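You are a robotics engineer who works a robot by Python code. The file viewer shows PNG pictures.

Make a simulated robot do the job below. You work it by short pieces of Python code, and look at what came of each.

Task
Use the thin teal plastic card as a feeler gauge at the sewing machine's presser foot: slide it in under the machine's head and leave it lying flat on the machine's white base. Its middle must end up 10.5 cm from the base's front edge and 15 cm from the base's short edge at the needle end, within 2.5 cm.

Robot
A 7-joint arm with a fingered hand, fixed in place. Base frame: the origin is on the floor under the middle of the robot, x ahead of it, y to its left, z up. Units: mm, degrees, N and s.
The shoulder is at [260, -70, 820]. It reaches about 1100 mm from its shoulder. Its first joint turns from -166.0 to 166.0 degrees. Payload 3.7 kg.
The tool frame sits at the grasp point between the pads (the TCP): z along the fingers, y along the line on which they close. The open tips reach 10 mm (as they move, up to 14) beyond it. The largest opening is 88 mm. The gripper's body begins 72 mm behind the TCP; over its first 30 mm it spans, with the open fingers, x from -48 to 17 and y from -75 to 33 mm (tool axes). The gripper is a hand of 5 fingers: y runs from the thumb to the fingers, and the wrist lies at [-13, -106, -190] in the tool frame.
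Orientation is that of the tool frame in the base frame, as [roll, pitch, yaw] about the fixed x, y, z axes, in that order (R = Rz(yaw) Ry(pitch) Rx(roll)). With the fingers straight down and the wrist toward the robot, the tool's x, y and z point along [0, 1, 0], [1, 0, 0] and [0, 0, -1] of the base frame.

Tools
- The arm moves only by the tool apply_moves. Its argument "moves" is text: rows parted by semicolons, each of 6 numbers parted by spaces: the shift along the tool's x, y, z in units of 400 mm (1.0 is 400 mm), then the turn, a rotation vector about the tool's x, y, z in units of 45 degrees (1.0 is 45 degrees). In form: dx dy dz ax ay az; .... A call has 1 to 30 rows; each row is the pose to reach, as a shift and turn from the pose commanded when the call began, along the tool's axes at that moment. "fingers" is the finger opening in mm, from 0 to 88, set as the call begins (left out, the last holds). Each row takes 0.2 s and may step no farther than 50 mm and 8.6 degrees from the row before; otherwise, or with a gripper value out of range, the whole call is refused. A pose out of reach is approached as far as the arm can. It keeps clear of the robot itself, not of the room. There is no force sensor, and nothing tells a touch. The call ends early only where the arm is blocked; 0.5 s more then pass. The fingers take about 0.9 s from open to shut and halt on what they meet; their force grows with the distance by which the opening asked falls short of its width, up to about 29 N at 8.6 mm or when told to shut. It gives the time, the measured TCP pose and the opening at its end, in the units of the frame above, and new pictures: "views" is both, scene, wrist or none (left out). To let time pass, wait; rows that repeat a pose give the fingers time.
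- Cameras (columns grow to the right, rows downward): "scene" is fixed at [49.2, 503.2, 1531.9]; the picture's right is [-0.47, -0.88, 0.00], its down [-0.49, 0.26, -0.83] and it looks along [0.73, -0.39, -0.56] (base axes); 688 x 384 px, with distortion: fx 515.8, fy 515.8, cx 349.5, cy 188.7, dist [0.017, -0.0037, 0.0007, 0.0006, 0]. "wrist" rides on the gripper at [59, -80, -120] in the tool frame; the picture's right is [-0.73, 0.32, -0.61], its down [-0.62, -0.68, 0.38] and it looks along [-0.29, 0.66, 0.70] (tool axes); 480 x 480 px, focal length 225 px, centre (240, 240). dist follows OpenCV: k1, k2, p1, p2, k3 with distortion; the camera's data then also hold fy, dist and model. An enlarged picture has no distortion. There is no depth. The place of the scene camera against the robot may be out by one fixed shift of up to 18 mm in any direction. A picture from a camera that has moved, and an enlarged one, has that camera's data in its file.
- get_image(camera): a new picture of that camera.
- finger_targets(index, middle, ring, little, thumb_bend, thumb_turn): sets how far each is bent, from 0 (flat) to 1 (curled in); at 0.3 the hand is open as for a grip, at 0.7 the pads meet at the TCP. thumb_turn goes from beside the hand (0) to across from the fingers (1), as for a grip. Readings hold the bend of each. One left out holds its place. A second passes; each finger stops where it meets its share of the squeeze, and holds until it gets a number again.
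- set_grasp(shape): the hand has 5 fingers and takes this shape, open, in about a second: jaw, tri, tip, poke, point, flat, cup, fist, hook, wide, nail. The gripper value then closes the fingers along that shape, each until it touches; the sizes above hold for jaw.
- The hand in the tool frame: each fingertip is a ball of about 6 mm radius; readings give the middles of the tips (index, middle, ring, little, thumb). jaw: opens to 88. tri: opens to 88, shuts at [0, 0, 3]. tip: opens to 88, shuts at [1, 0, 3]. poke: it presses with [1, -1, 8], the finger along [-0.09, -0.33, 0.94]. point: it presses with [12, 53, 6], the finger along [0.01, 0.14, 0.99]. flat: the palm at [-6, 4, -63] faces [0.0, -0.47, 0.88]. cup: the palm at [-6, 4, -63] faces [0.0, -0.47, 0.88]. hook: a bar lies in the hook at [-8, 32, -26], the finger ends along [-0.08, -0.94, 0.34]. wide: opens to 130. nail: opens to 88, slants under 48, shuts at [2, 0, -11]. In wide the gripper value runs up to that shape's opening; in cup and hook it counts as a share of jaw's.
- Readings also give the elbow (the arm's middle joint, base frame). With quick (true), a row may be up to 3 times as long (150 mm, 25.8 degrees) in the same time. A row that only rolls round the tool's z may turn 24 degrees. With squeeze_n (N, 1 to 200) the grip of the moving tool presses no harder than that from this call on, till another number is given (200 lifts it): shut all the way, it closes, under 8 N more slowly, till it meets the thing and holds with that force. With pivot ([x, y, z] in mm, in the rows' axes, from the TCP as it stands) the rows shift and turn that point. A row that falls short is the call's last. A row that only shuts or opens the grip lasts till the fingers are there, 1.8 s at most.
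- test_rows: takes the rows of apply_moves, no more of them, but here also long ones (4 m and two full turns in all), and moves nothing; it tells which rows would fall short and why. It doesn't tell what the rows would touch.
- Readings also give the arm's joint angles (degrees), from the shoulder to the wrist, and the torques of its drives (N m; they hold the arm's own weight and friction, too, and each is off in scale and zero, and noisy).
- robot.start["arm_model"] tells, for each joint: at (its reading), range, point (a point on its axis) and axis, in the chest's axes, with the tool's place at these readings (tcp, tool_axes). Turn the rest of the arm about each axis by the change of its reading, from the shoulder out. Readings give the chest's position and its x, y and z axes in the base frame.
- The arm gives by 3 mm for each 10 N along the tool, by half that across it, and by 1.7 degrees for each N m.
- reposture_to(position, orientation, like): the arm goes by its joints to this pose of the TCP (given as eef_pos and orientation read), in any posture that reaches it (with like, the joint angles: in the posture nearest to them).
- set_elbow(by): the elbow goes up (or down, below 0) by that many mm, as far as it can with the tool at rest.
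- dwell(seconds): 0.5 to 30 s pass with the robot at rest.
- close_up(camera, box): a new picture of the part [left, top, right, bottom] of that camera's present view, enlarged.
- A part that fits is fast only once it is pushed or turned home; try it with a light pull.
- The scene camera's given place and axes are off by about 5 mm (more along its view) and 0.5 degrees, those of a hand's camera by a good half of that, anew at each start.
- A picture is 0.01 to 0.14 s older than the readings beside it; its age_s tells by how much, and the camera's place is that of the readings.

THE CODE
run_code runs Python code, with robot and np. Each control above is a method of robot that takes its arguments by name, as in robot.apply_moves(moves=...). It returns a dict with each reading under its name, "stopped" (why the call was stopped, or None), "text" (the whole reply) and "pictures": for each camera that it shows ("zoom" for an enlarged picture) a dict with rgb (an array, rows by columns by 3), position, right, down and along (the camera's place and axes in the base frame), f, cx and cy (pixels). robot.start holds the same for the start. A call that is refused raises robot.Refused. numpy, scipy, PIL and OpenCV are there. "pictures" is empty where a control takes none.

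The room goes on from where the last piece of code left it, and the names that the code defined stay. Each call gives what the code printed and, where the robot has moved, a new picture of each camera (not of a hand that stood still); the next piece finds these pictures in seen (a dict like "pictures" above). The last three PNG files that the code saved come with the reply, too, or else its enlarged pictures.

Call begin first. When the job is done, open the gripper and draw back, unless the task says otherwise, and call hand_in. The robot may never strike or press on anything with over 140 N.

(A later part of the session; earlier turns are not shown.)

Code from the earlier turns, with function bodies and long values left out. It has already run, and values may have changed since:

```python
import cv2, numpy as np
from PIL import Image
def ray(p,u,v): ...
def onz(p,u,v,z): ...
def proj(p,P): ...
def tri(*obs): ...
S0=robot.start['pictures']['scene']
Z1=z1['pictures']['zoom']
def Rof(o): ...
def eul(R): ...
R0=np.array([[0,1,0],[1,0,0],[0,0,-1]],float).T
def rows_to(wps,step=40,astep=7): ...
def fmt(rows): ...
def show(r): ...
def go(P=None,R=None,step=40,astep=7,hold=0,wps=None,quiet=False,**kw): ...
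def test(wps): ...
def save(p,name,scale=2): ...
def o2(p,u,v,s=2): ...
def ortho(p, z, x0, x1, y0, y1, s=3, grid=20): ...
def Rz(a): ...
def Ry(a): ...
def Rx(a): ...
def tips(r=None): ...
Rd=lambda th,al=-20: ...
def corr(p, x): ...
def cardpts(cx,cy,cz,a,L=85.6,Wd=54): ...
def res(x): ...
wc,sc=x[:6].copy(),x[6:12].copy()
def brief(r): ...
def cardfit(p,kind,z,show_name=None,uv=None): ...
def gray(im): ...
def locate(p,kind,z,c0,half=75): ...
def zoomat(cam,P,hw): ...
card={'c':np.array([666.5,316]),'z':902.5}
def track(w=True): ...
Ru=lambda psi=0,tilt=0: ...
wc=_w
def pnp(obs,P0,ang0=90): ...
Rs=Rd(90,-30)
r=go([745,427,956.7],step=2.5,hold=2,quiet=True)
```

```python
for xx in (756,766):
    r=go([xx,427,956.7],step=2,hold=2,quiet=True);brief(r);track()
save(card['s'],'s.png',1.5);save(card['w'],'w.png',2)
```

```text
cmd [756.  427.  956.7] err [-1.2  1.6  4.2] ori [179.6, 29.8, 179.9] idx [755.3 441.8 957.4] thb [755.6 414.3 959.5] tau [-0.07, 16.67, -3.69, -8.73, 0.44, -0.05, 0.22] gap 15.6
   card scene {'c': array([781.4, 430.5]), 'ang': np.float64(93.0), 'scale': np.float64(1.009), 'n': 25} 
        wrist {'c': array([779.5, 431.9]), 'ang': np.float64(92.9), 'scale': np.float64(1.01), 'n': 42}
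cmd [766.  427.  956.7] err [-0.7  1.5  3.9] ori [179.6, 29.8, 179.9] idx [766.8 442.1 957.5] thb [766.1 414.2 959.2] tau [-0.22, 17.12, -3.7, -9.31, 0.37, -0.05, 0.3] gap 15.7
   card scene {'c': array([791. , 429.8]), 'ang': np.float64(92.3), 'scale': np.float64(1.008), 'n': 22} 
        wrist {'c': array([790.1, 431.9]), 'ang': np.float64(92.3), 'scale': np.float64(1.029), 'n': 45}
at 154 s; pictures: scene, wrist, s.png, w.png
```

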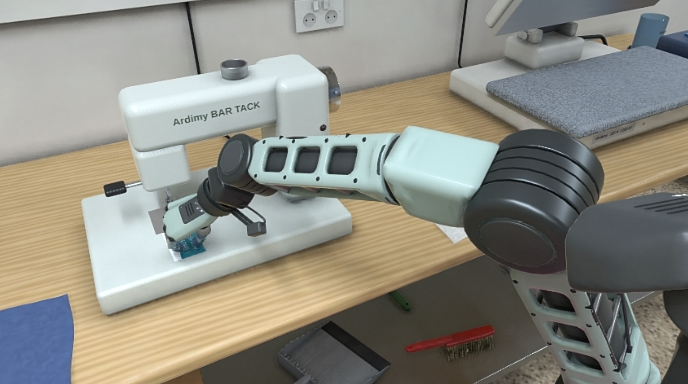

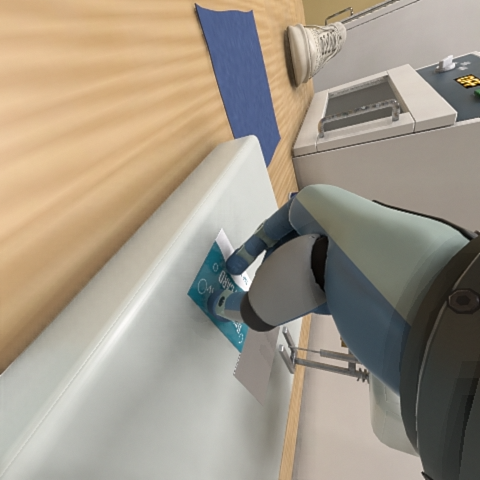

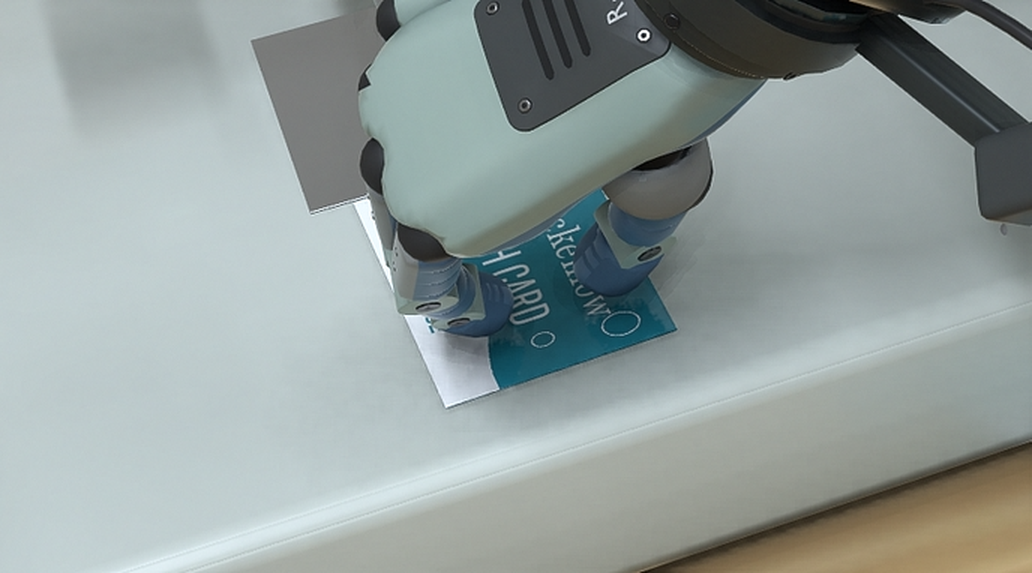

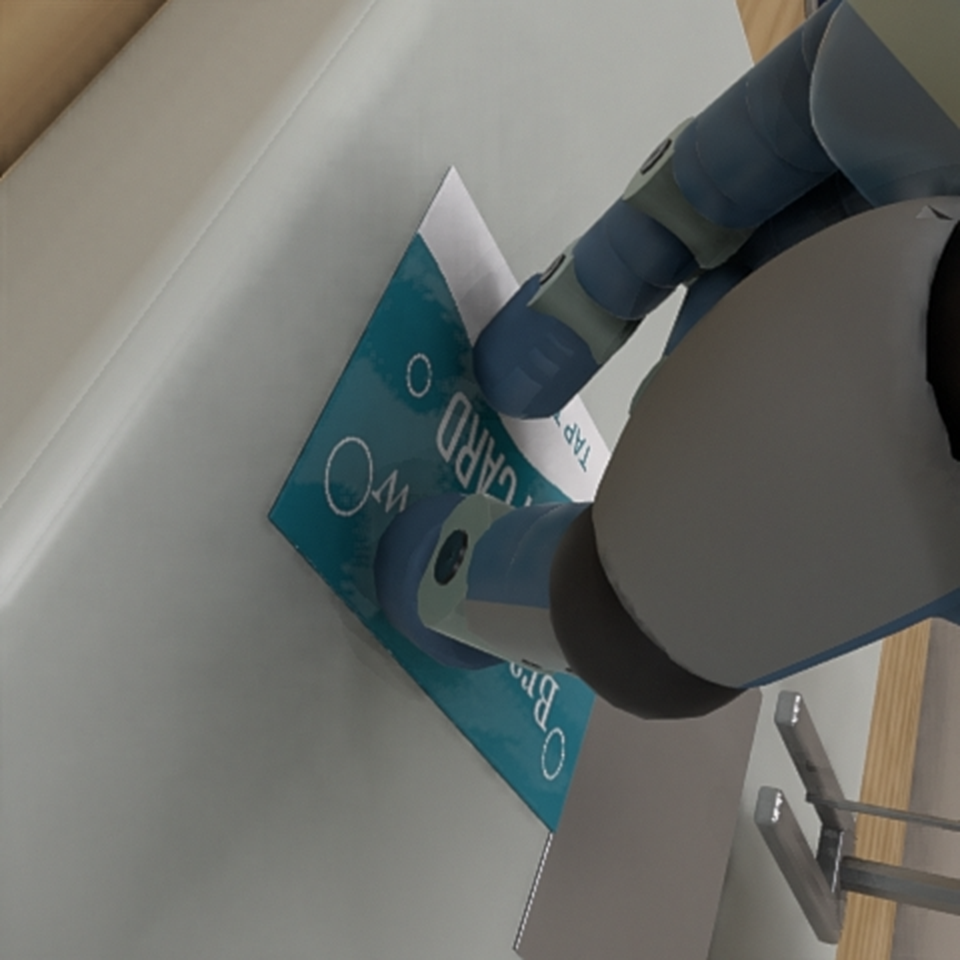

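```python
r=go([766,427,968],step=4,hold=0,quiet=True)
r=go([725,427,975],step=12,hold=2,quiet=True);brief(r);track()
Sz=robot.close_up(camera='scene',box=[70,180,260,325])['pictures']['zoom']
Image.fromarray(ortho(corr(Sz,sc),952,700,930,370,600,4,10)).save('o.png')
Image.fromarray(ortho(corr(Z1,sc),952,700,930,370,600,4,10)).save('o0.png')
save(card['w'],'w.png',2)
```

```text
cmd [725. 427. 975.] err [-0.7  1.   1.8] ori [179.7, 29.8, 180.0] idx [726.6 442.8 973.7] thb [725.4 412.2 973.7] tau [0.06, 15.52, -3.98, -11.23, 0.58, -0.18, 0.19] gap 18.0
   card scene {'c': array([790.7, 430.1]), 'ang': np.float64(92.5), 'scale': np.float64(1.003), 'n': 23} 
        wrist {'c': array([790.4, 431.4]), 'ang': np.float64(92.4), 'scale': np.float64(1.017), 'n': 53}
at 156 s; pictures: scene, wrist, o.png, o0.png, w.png
```

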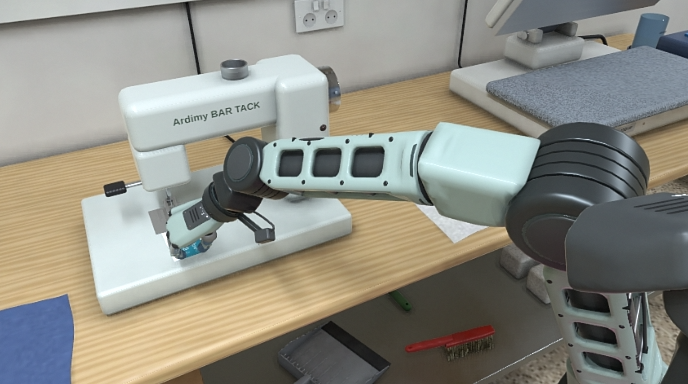

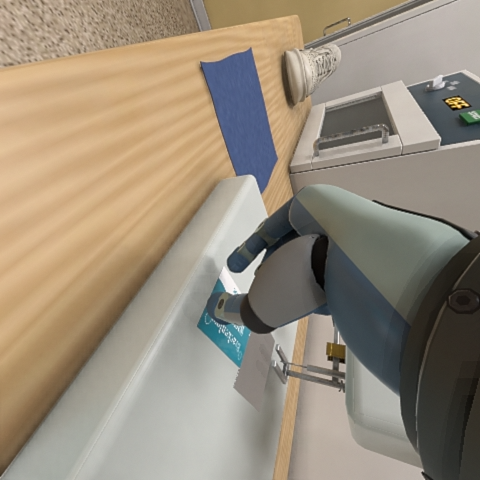

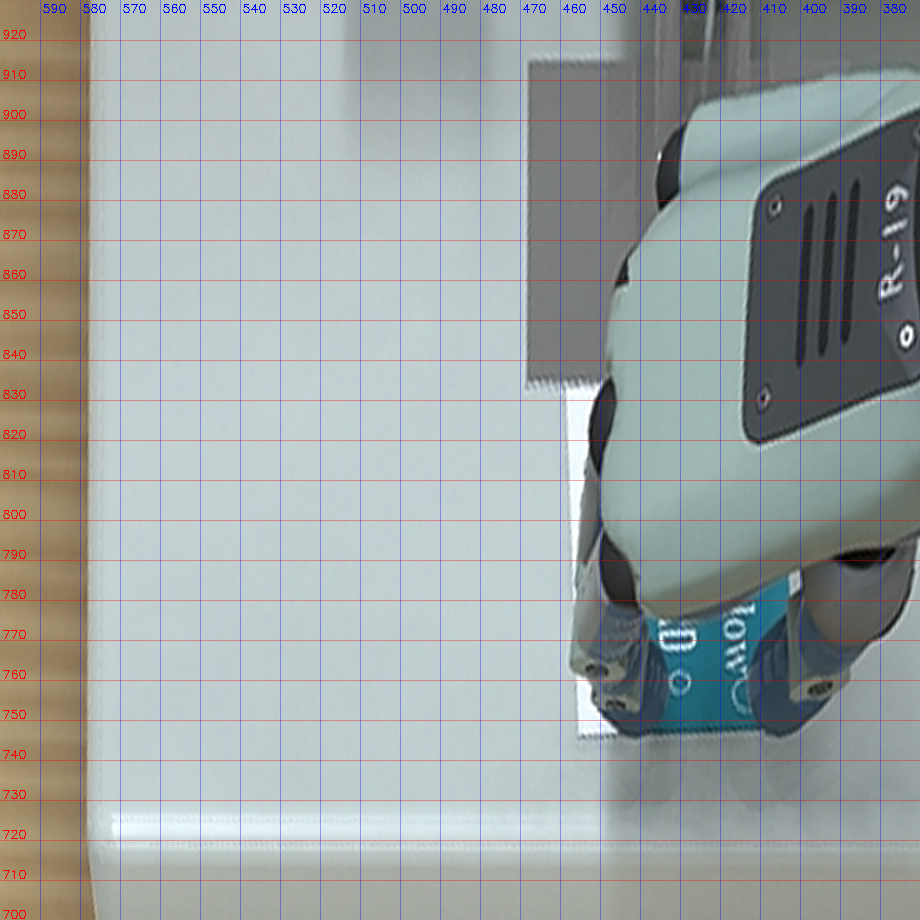

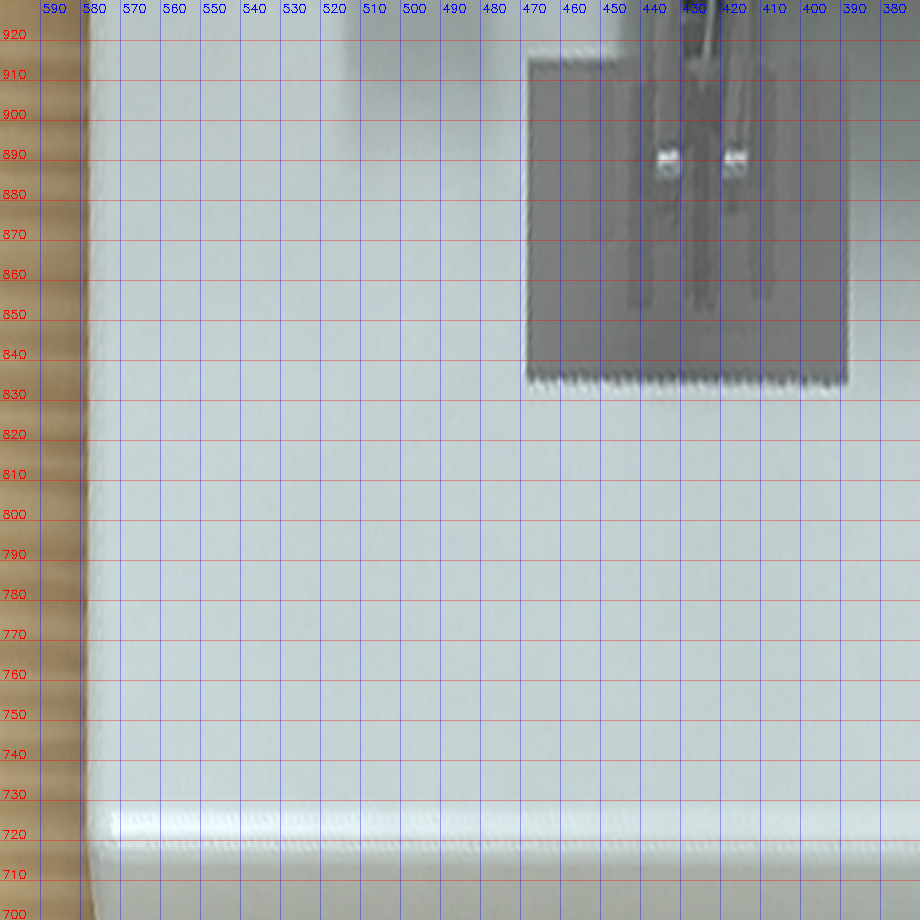

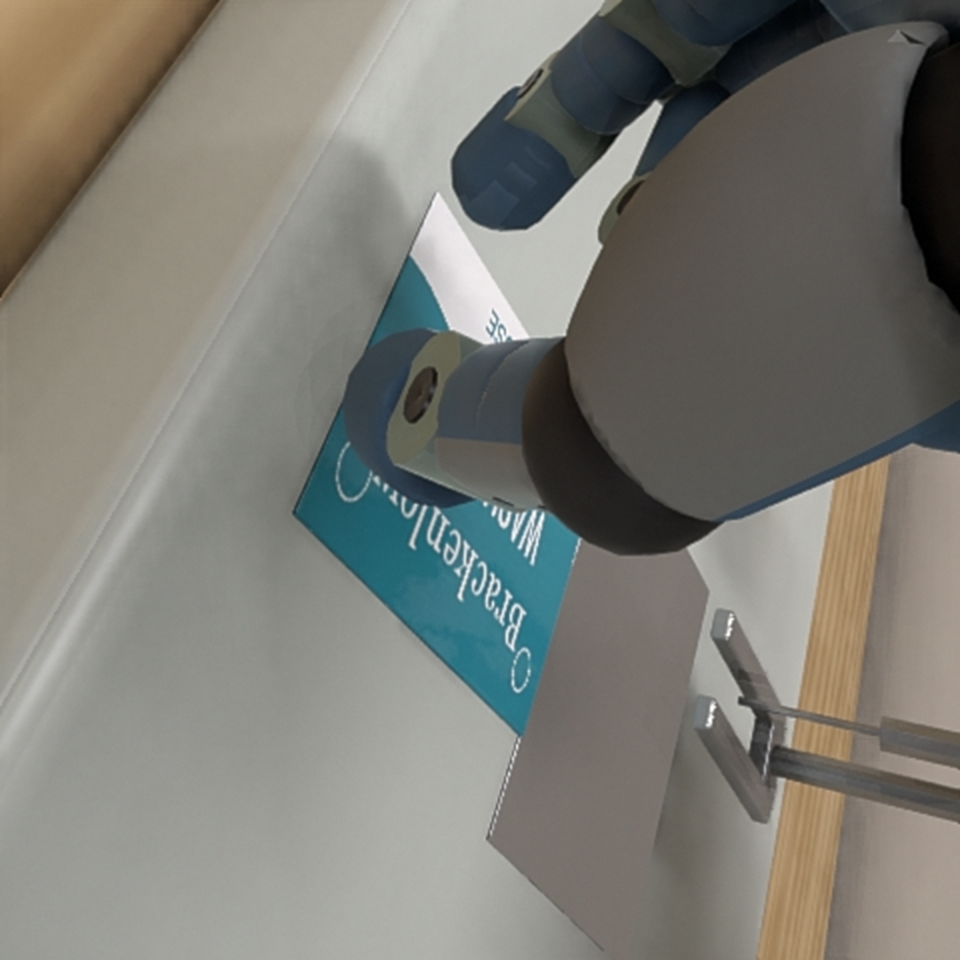

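```python
r=go([733,428,963],step=5,hold=1,quiet=True)
r=go([733,428,956.2],step=3,hold=2,quiet=True);brief(r);track()
for xx in (744,750):
    r=go([xx,428,956.2],step=2,hold=2,quiet=True);brief(r);track()
save(card['s'],'s.png',1.5);save(card['w'],'w.png',2)
```

```text
cmd [733.  428.  956.2] err [-0.6  0.2  4.7] ori [179.6, 29.6, 179.8] idx [734.8 443.  957.8] thb [733.4 412.4 957.8] tau [0.58, 16.21, -3.77, -9.08, 0.37, -0.21, 0.17] gap 18.1
   card scene {'c': array([785.9, 430.3]), 'ang': np.float64(97.6), 'scale': np.float64(0.886), 'n': 4} 
        wrist {'c': array([789.4, 431.7]), 'ang': np.float64(92.5), 'scale': np.float64(1.018), 'n': 35}
cmd [744.  428.  956.2] err [-1.5  0.3  4. ] ori [179.7, 29.6, 180.0] idx [744.8 443.1 957.1] thb [743.5 413.  957. ] tau [-0.16, 15.18, -4.24, -9.39, 0.24, -0.09, 0.21] gap 16.8
   card scene {'c': array([791.8, 428.2]), 'ang': np.float64(91.6), 'scale': np.float64(0.919), 'n': 6} 
        wrist {'c': array([788.8, 429.5]), 'ang': np.float64(91.8), 'scale': np.float64(0.996), 'n': 48}
cmd [750.  428.  956.2] err [-2.3  1.2  4.1] ori [179.9, 29.7, -180.0] idx [750.1 444.  957.2] thb [749.5 413.2 957.3] tau [0.75, 16.88, -3.91, -9.66, 0.44, -0.16, 0.22] gap 18.6
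   card scene {'c': array([799.5, 429.2]), 'ang': np.float64(90.2), 'scale': np.float64(1.011), 'n': 10} 
        wrist {'c': array([796. , 430.1]), 'ang': np.float64(90.1), 'scale': np.float64(1.0), 'n': 49}
at 161 s; pictures: scene, wrist, s.png, w.png
```

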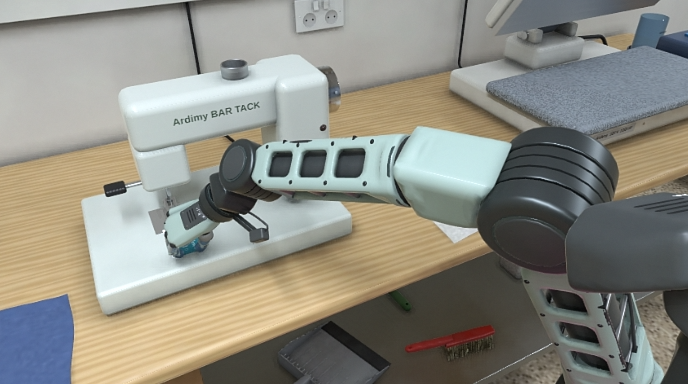

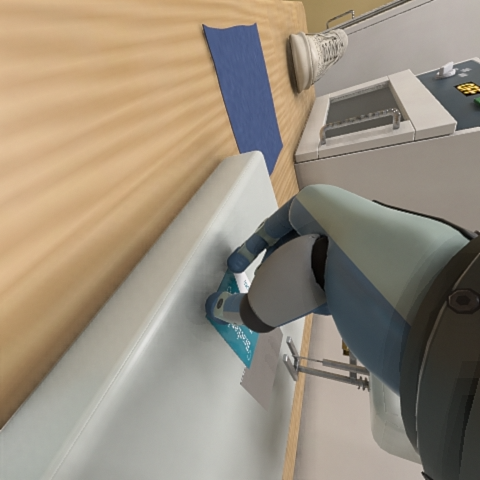

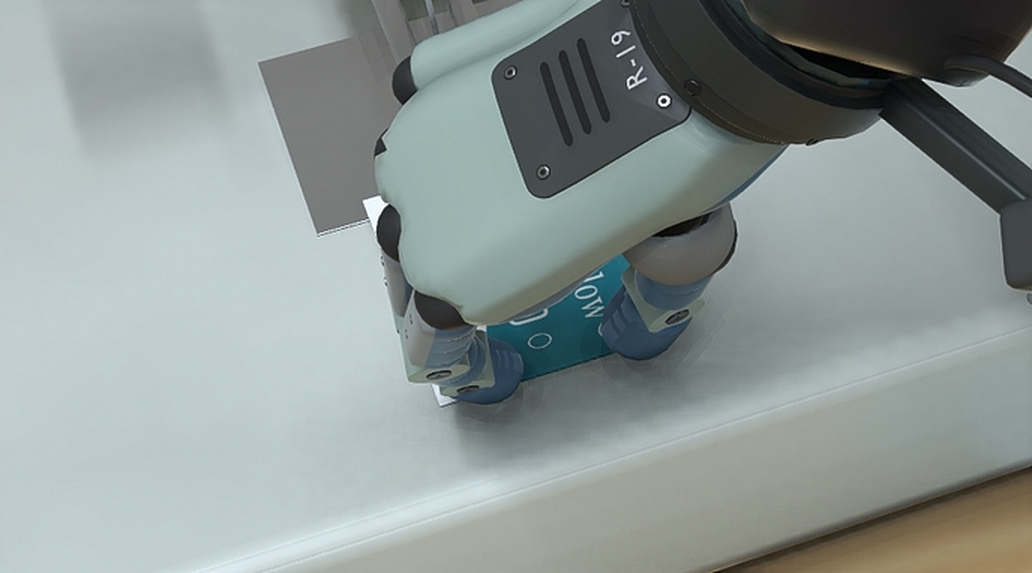

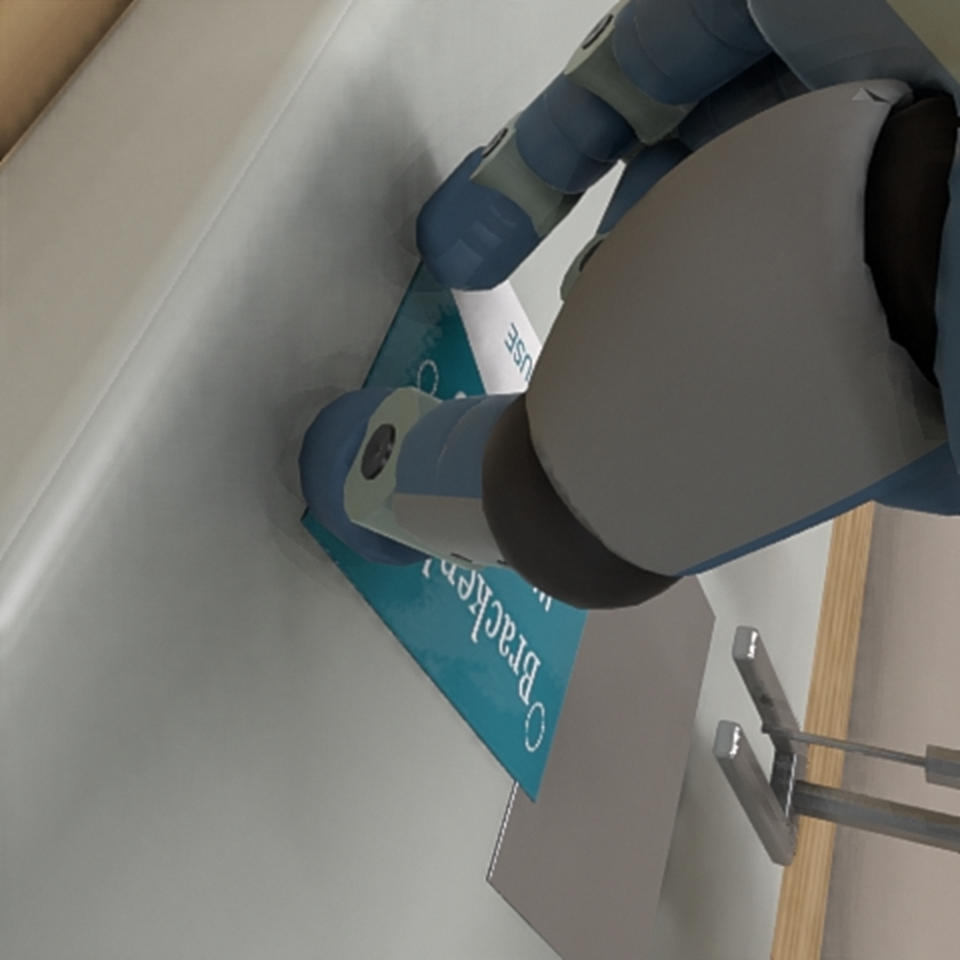

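```python
for xx in (765,778.5):
    card['c']=card['c']+[14,0]
    r=go([xx,428,956.3],step=2,hold=2,quiet=True);brief(r);track()
save(card['s'],'s.png',1.5);save(card['w'],'w.png',2)
```

```text
cmd [765.  428.  956.3] err [-1.6  0.5  2.5] ori [179.8, 29.6, 179.9] idx [765.8 443.3 955.7] thb [764.6 412.3 956.9] tau [-0.01, 17.51, -3.88, -9.17, 0.37, -0.25, 0.2] gap 19.7
   card scene {'c': array([814.8, 429. ]), 'ang': np.float64(89.6), 'scale': np.float64(1.006), 'n': 13} 
        wrist {'c': array([812.5, 431. ]), 'ang': np.float64(89.8), 'scale': np.float64(1.012), 'n': 49}
cmd [778.5 428.  956.3] err [-1.2  0.7  1.9] ori [179.8, 29.7, -180.0] idx [775.8 433.2 957.4] thb [777.4 421.8 958.2] tau [0.19, 19.51, -4.17, -10.0, 0.67, -0.19, 0.23] gap 16.6
   card scene {'c': array([797.1, 428.5]), 'ang': np.float64(-0.0), 'scale': np.float64(0.0), 'n': 8} 
        wrist {'c': array([825.2, 430.6]), 'ang': np.float64(90.4), 'scale': np.float64(1.009), 'n': 51}
at 165 s; pictures: scene, wrist, s.png, w.png
```

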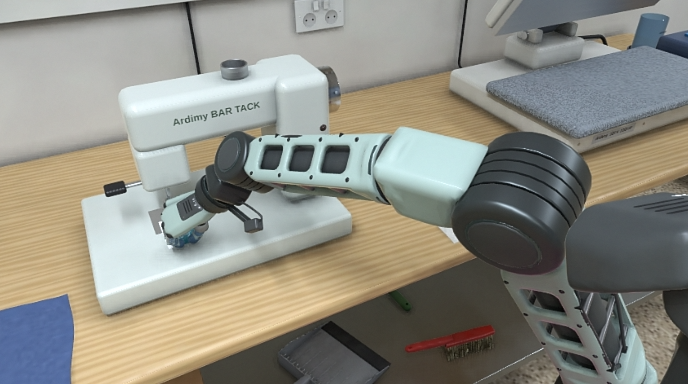

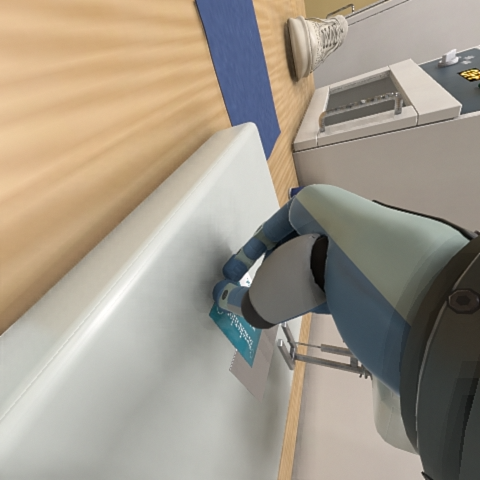

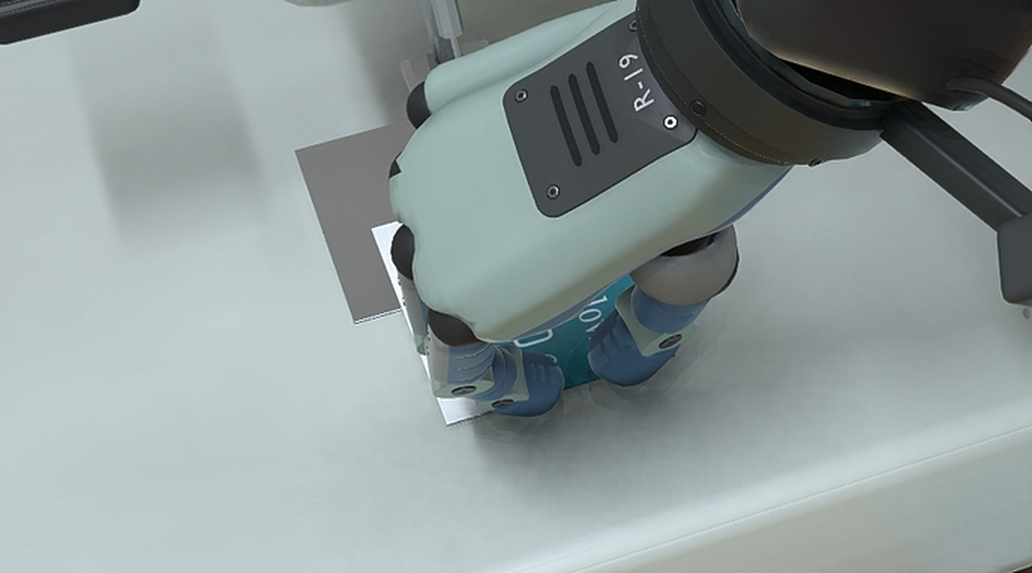

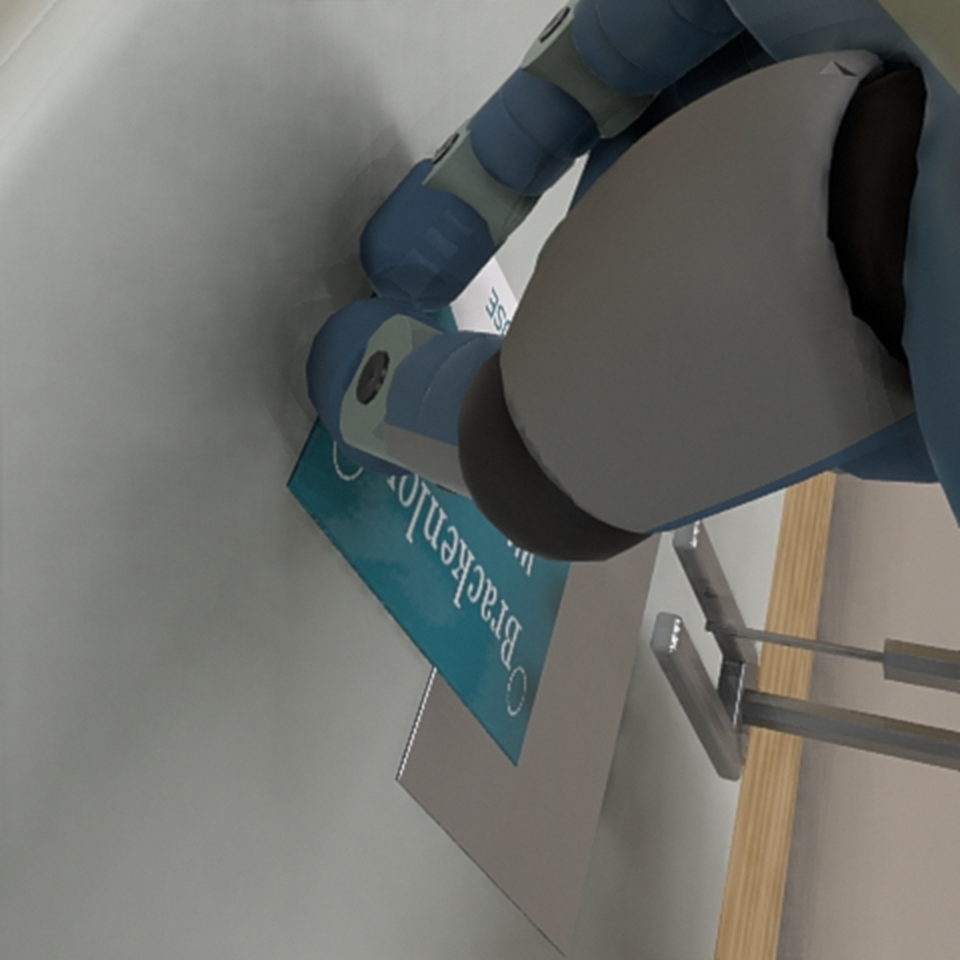

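```python
r=go([774,428,960],step=2,hold=0,quiet=True)
r=go(wps=[([760,428,972],Rs),([700,420,1010],Rs),([630,360,1060],Rs)],step=15,hold=1,quiet=True);brief(r)
r=robot.set_grasp(shape='jaw')
r=go([640,330,1050],R0,astep=6,hold=3,fingers=88,quiet=True);brief(r)
card['c']=np.array([827,429.]);track()
Fw=robot.close_up(camera='wrist',box=[0,20,280,300])['pictures']['zoom']
Fs=robot.close_up(camera='scene',box=[70,180,260,325])['pictures']['zoom']
Image.fromarray(ortho(corr(Fs,sc),952,700,930,370,600,4,10)).save('o.png')
Image.fromarray(ortho(corr(Fw,wc),952,700,930,370,600,4,10)).save('o0.png')
save(card['w'],'w.png',2)
```

```text
cmd [ 630.  360. 1060.] err [ 1.2 -1.5  3. ] ori [179.8, 29.7, 179.9] idx [ 633.1  373.6 1060. ] thb [ 632.3  342.5 1061.7] tau [0.36, -1.13, -1.54, -11.9, 0.41, -0.47, 0.27] gap 20.2
cmd [ 640.  330. 1050.] err [0.7 1.5 2.6] ori [-179.9, -0.1, 90.0] idx [ 690.   336.8 1049. ] thb [ 590.6  332.1 1051.5] tau [-0.03, -12.55, 0.57, -11.76, -0.26, -0.21, 0.14] gap 82.8
   card scene {'c': array([828.2, 429.7]), 'ang': np.float64(90.6), 'scale': np.float64(1.007), 'n': 150} 
        wrist {'c': array([824. , 431.3]), 'ang': np.float64(90.5), 'scale': np.float64(1.002), 'n': 104}
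at 177 s; pictures: scene, wrist, o.png, o0.png, w.png
```

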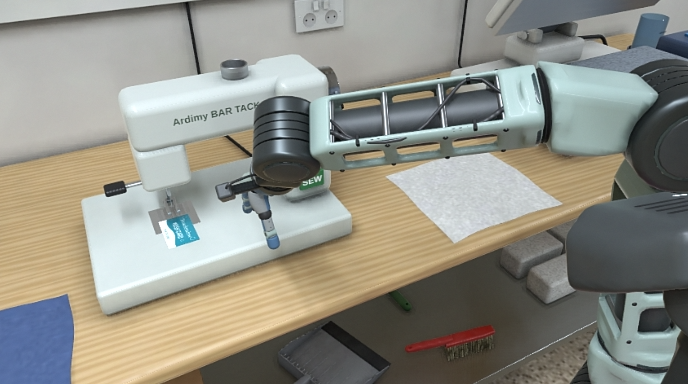

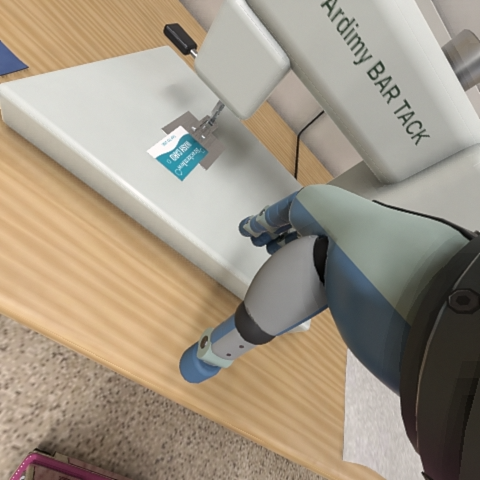

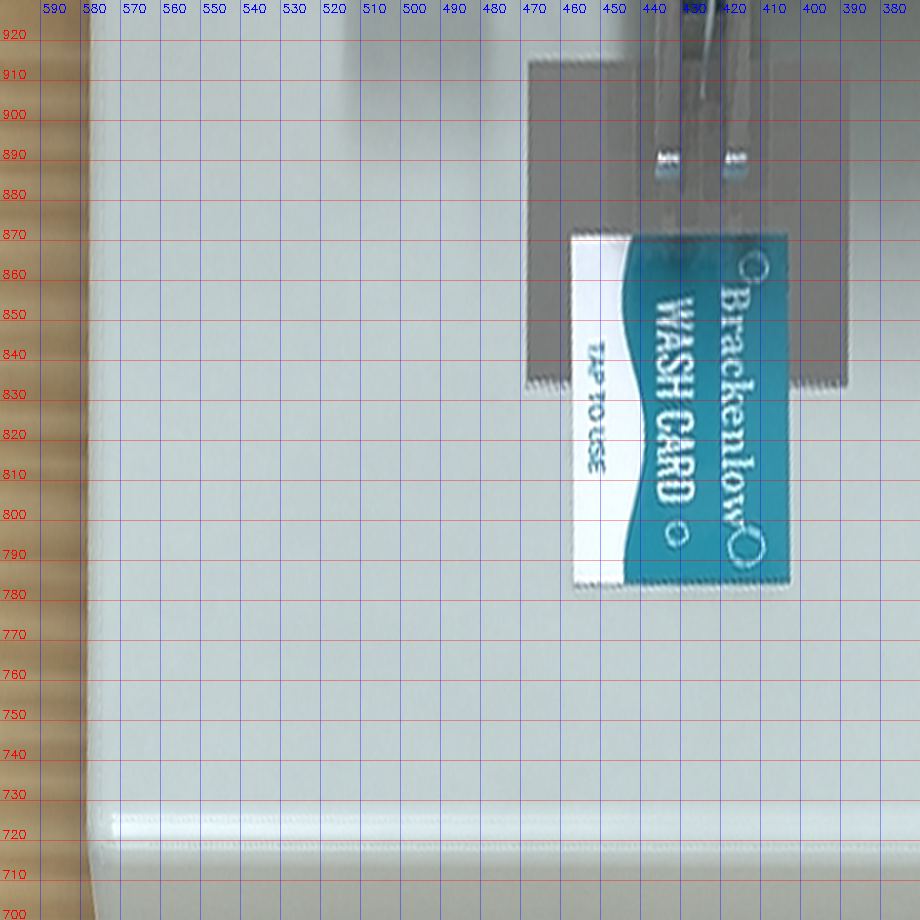

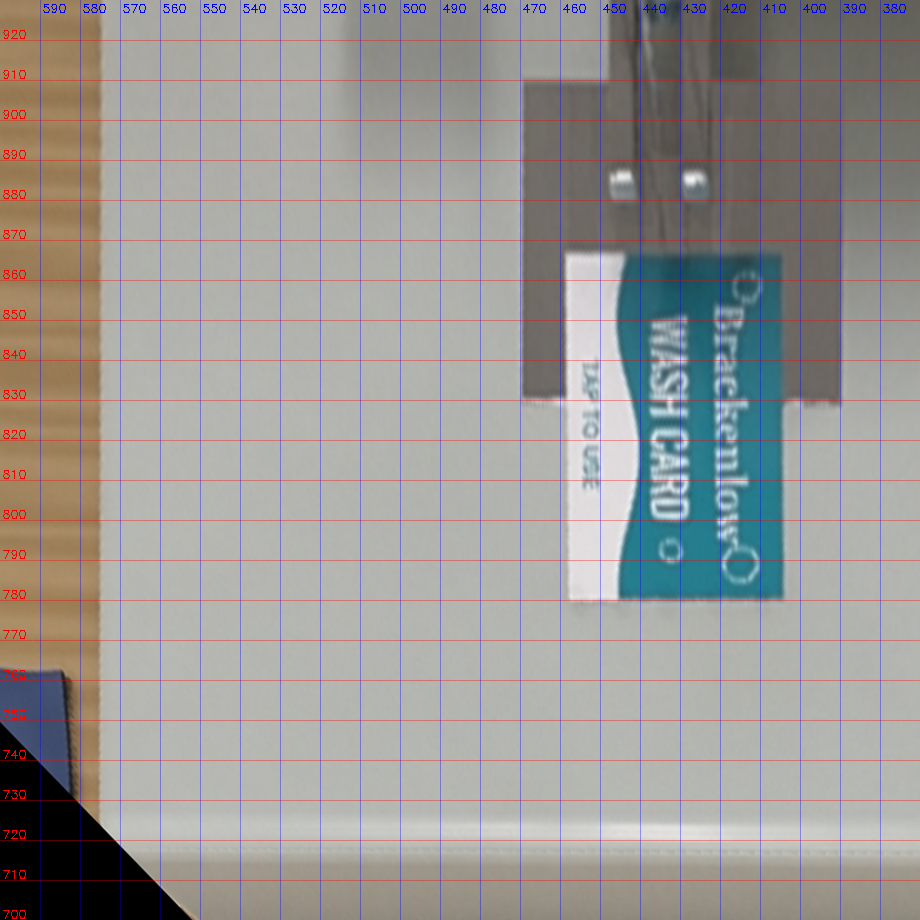

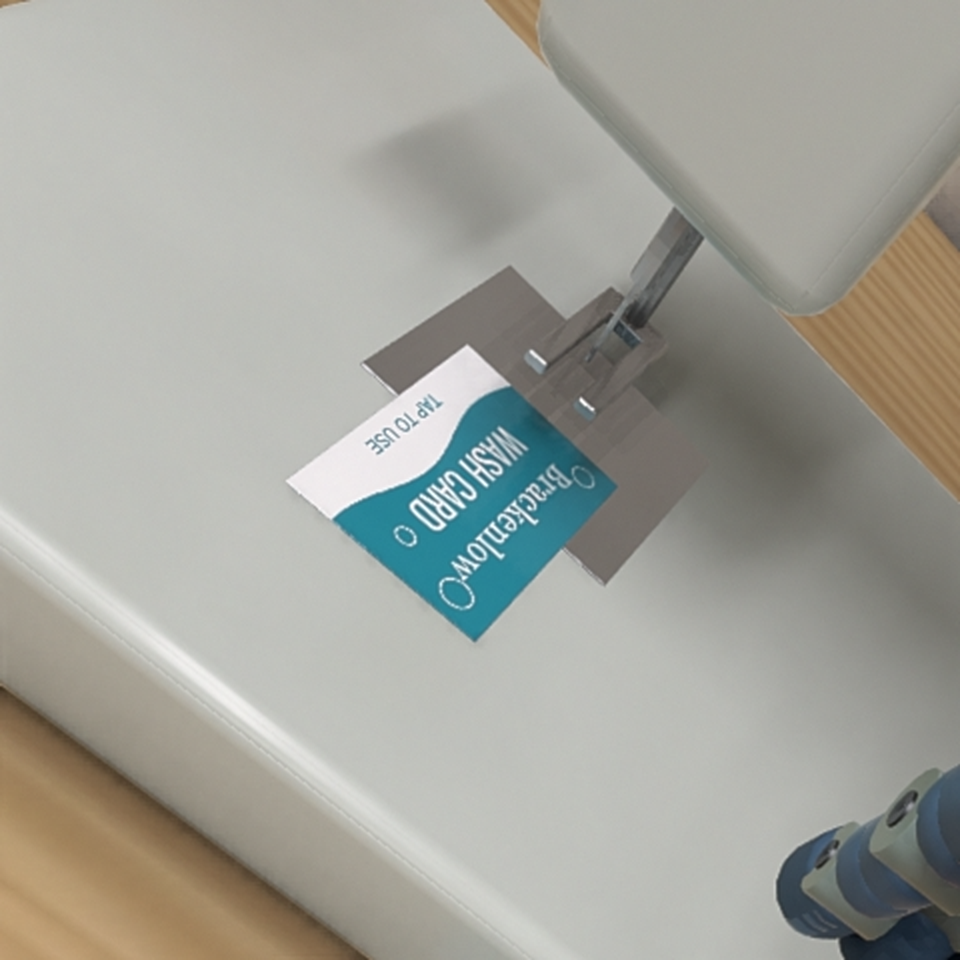

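```python
r=go(wps=[([600,200,1130],R0),([560,60,1170],R0),([480,-117,1170],R0)],step=35,hold=2,fingers=88,views='scene')
track(w=False)
F=r['pictures']['scene']['rgb']
d=np.abs(cv2.GaussianBlur(F,(5,5),0).astype(int)-cv2.GaussianBlur(S0['rgb'],(5,5),0).astype(int)).max(-1)
Image.fromarray(np.vstack([F,np.repeat(np.clip(d*4,0,255).astype('u1')[...,None],3,-1)])).resize((1032,1152)).save('diff.png')
```

```text
t 181.3 pos [479.0, -115.6, 1170.4] ori [-179.9, -0.1, 90.0] gap 82.8 stopped None | cmd [ 480. -117. 1170.] [180.   0.  90.]
   q [-18.3, -42.1, -11.9, 113.2, -12.6, 71.5, 6.8] tau [0.09, 7.98, 2.14, -10.4, 0.22, -0.53, 0.26] elbow [-5.3, -167.6, 1192.6]
   card scene {'c': array([828.3, 429.7]), 'ang': np.float64(90.7), 'scale': np.float64(1.008), 'n': 153} 
        wrist None
at 181 s; pictures: scene, wrist, diff.png
```

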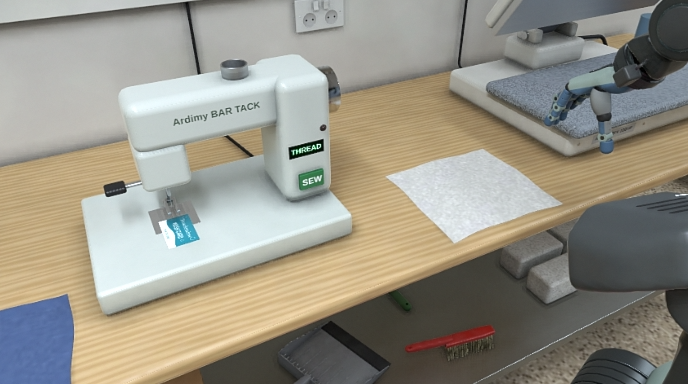

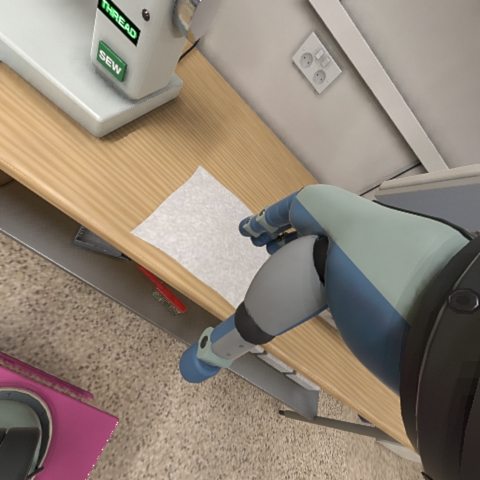

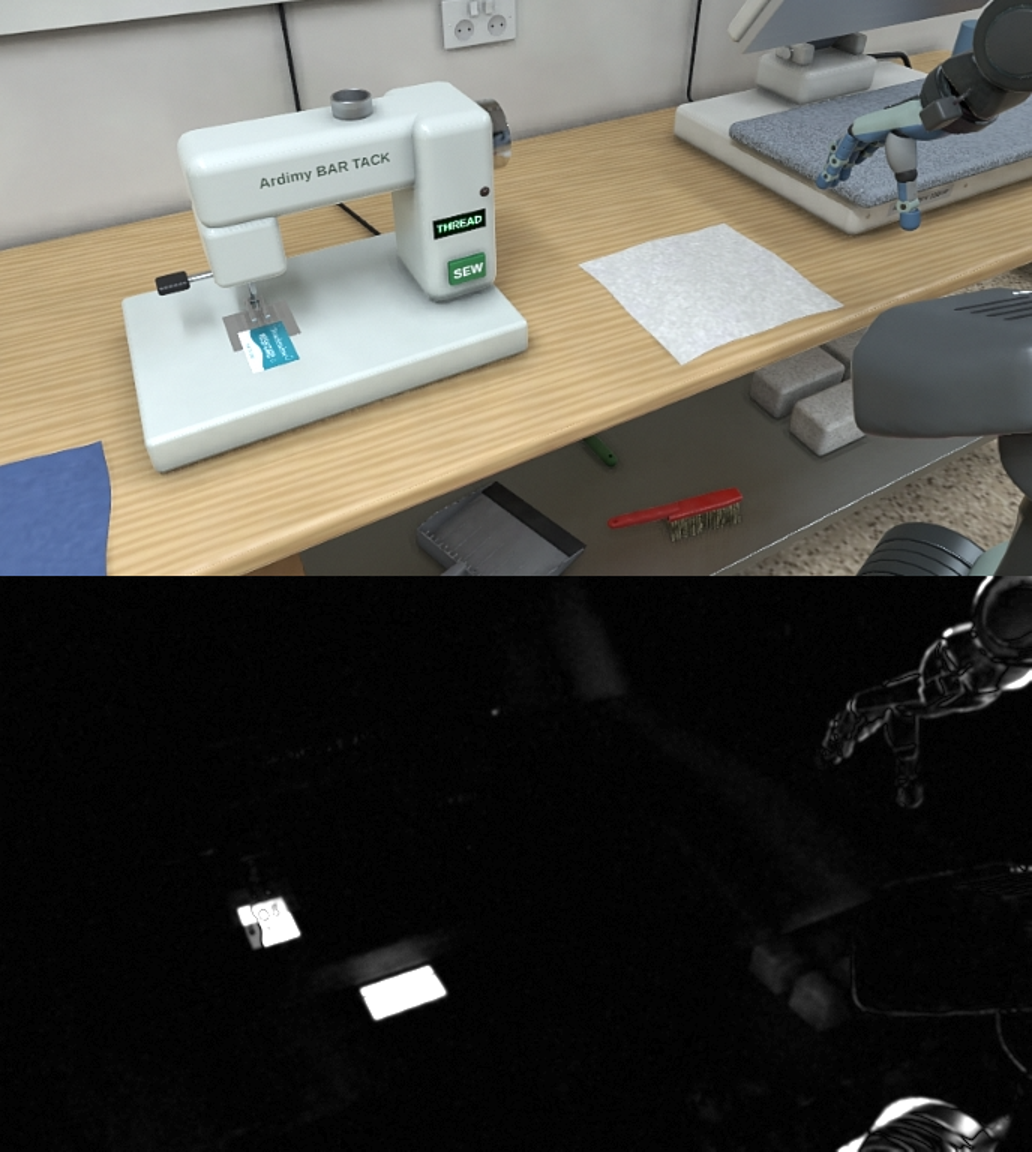

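Request:
hand_in()

```text
Handed in.
```

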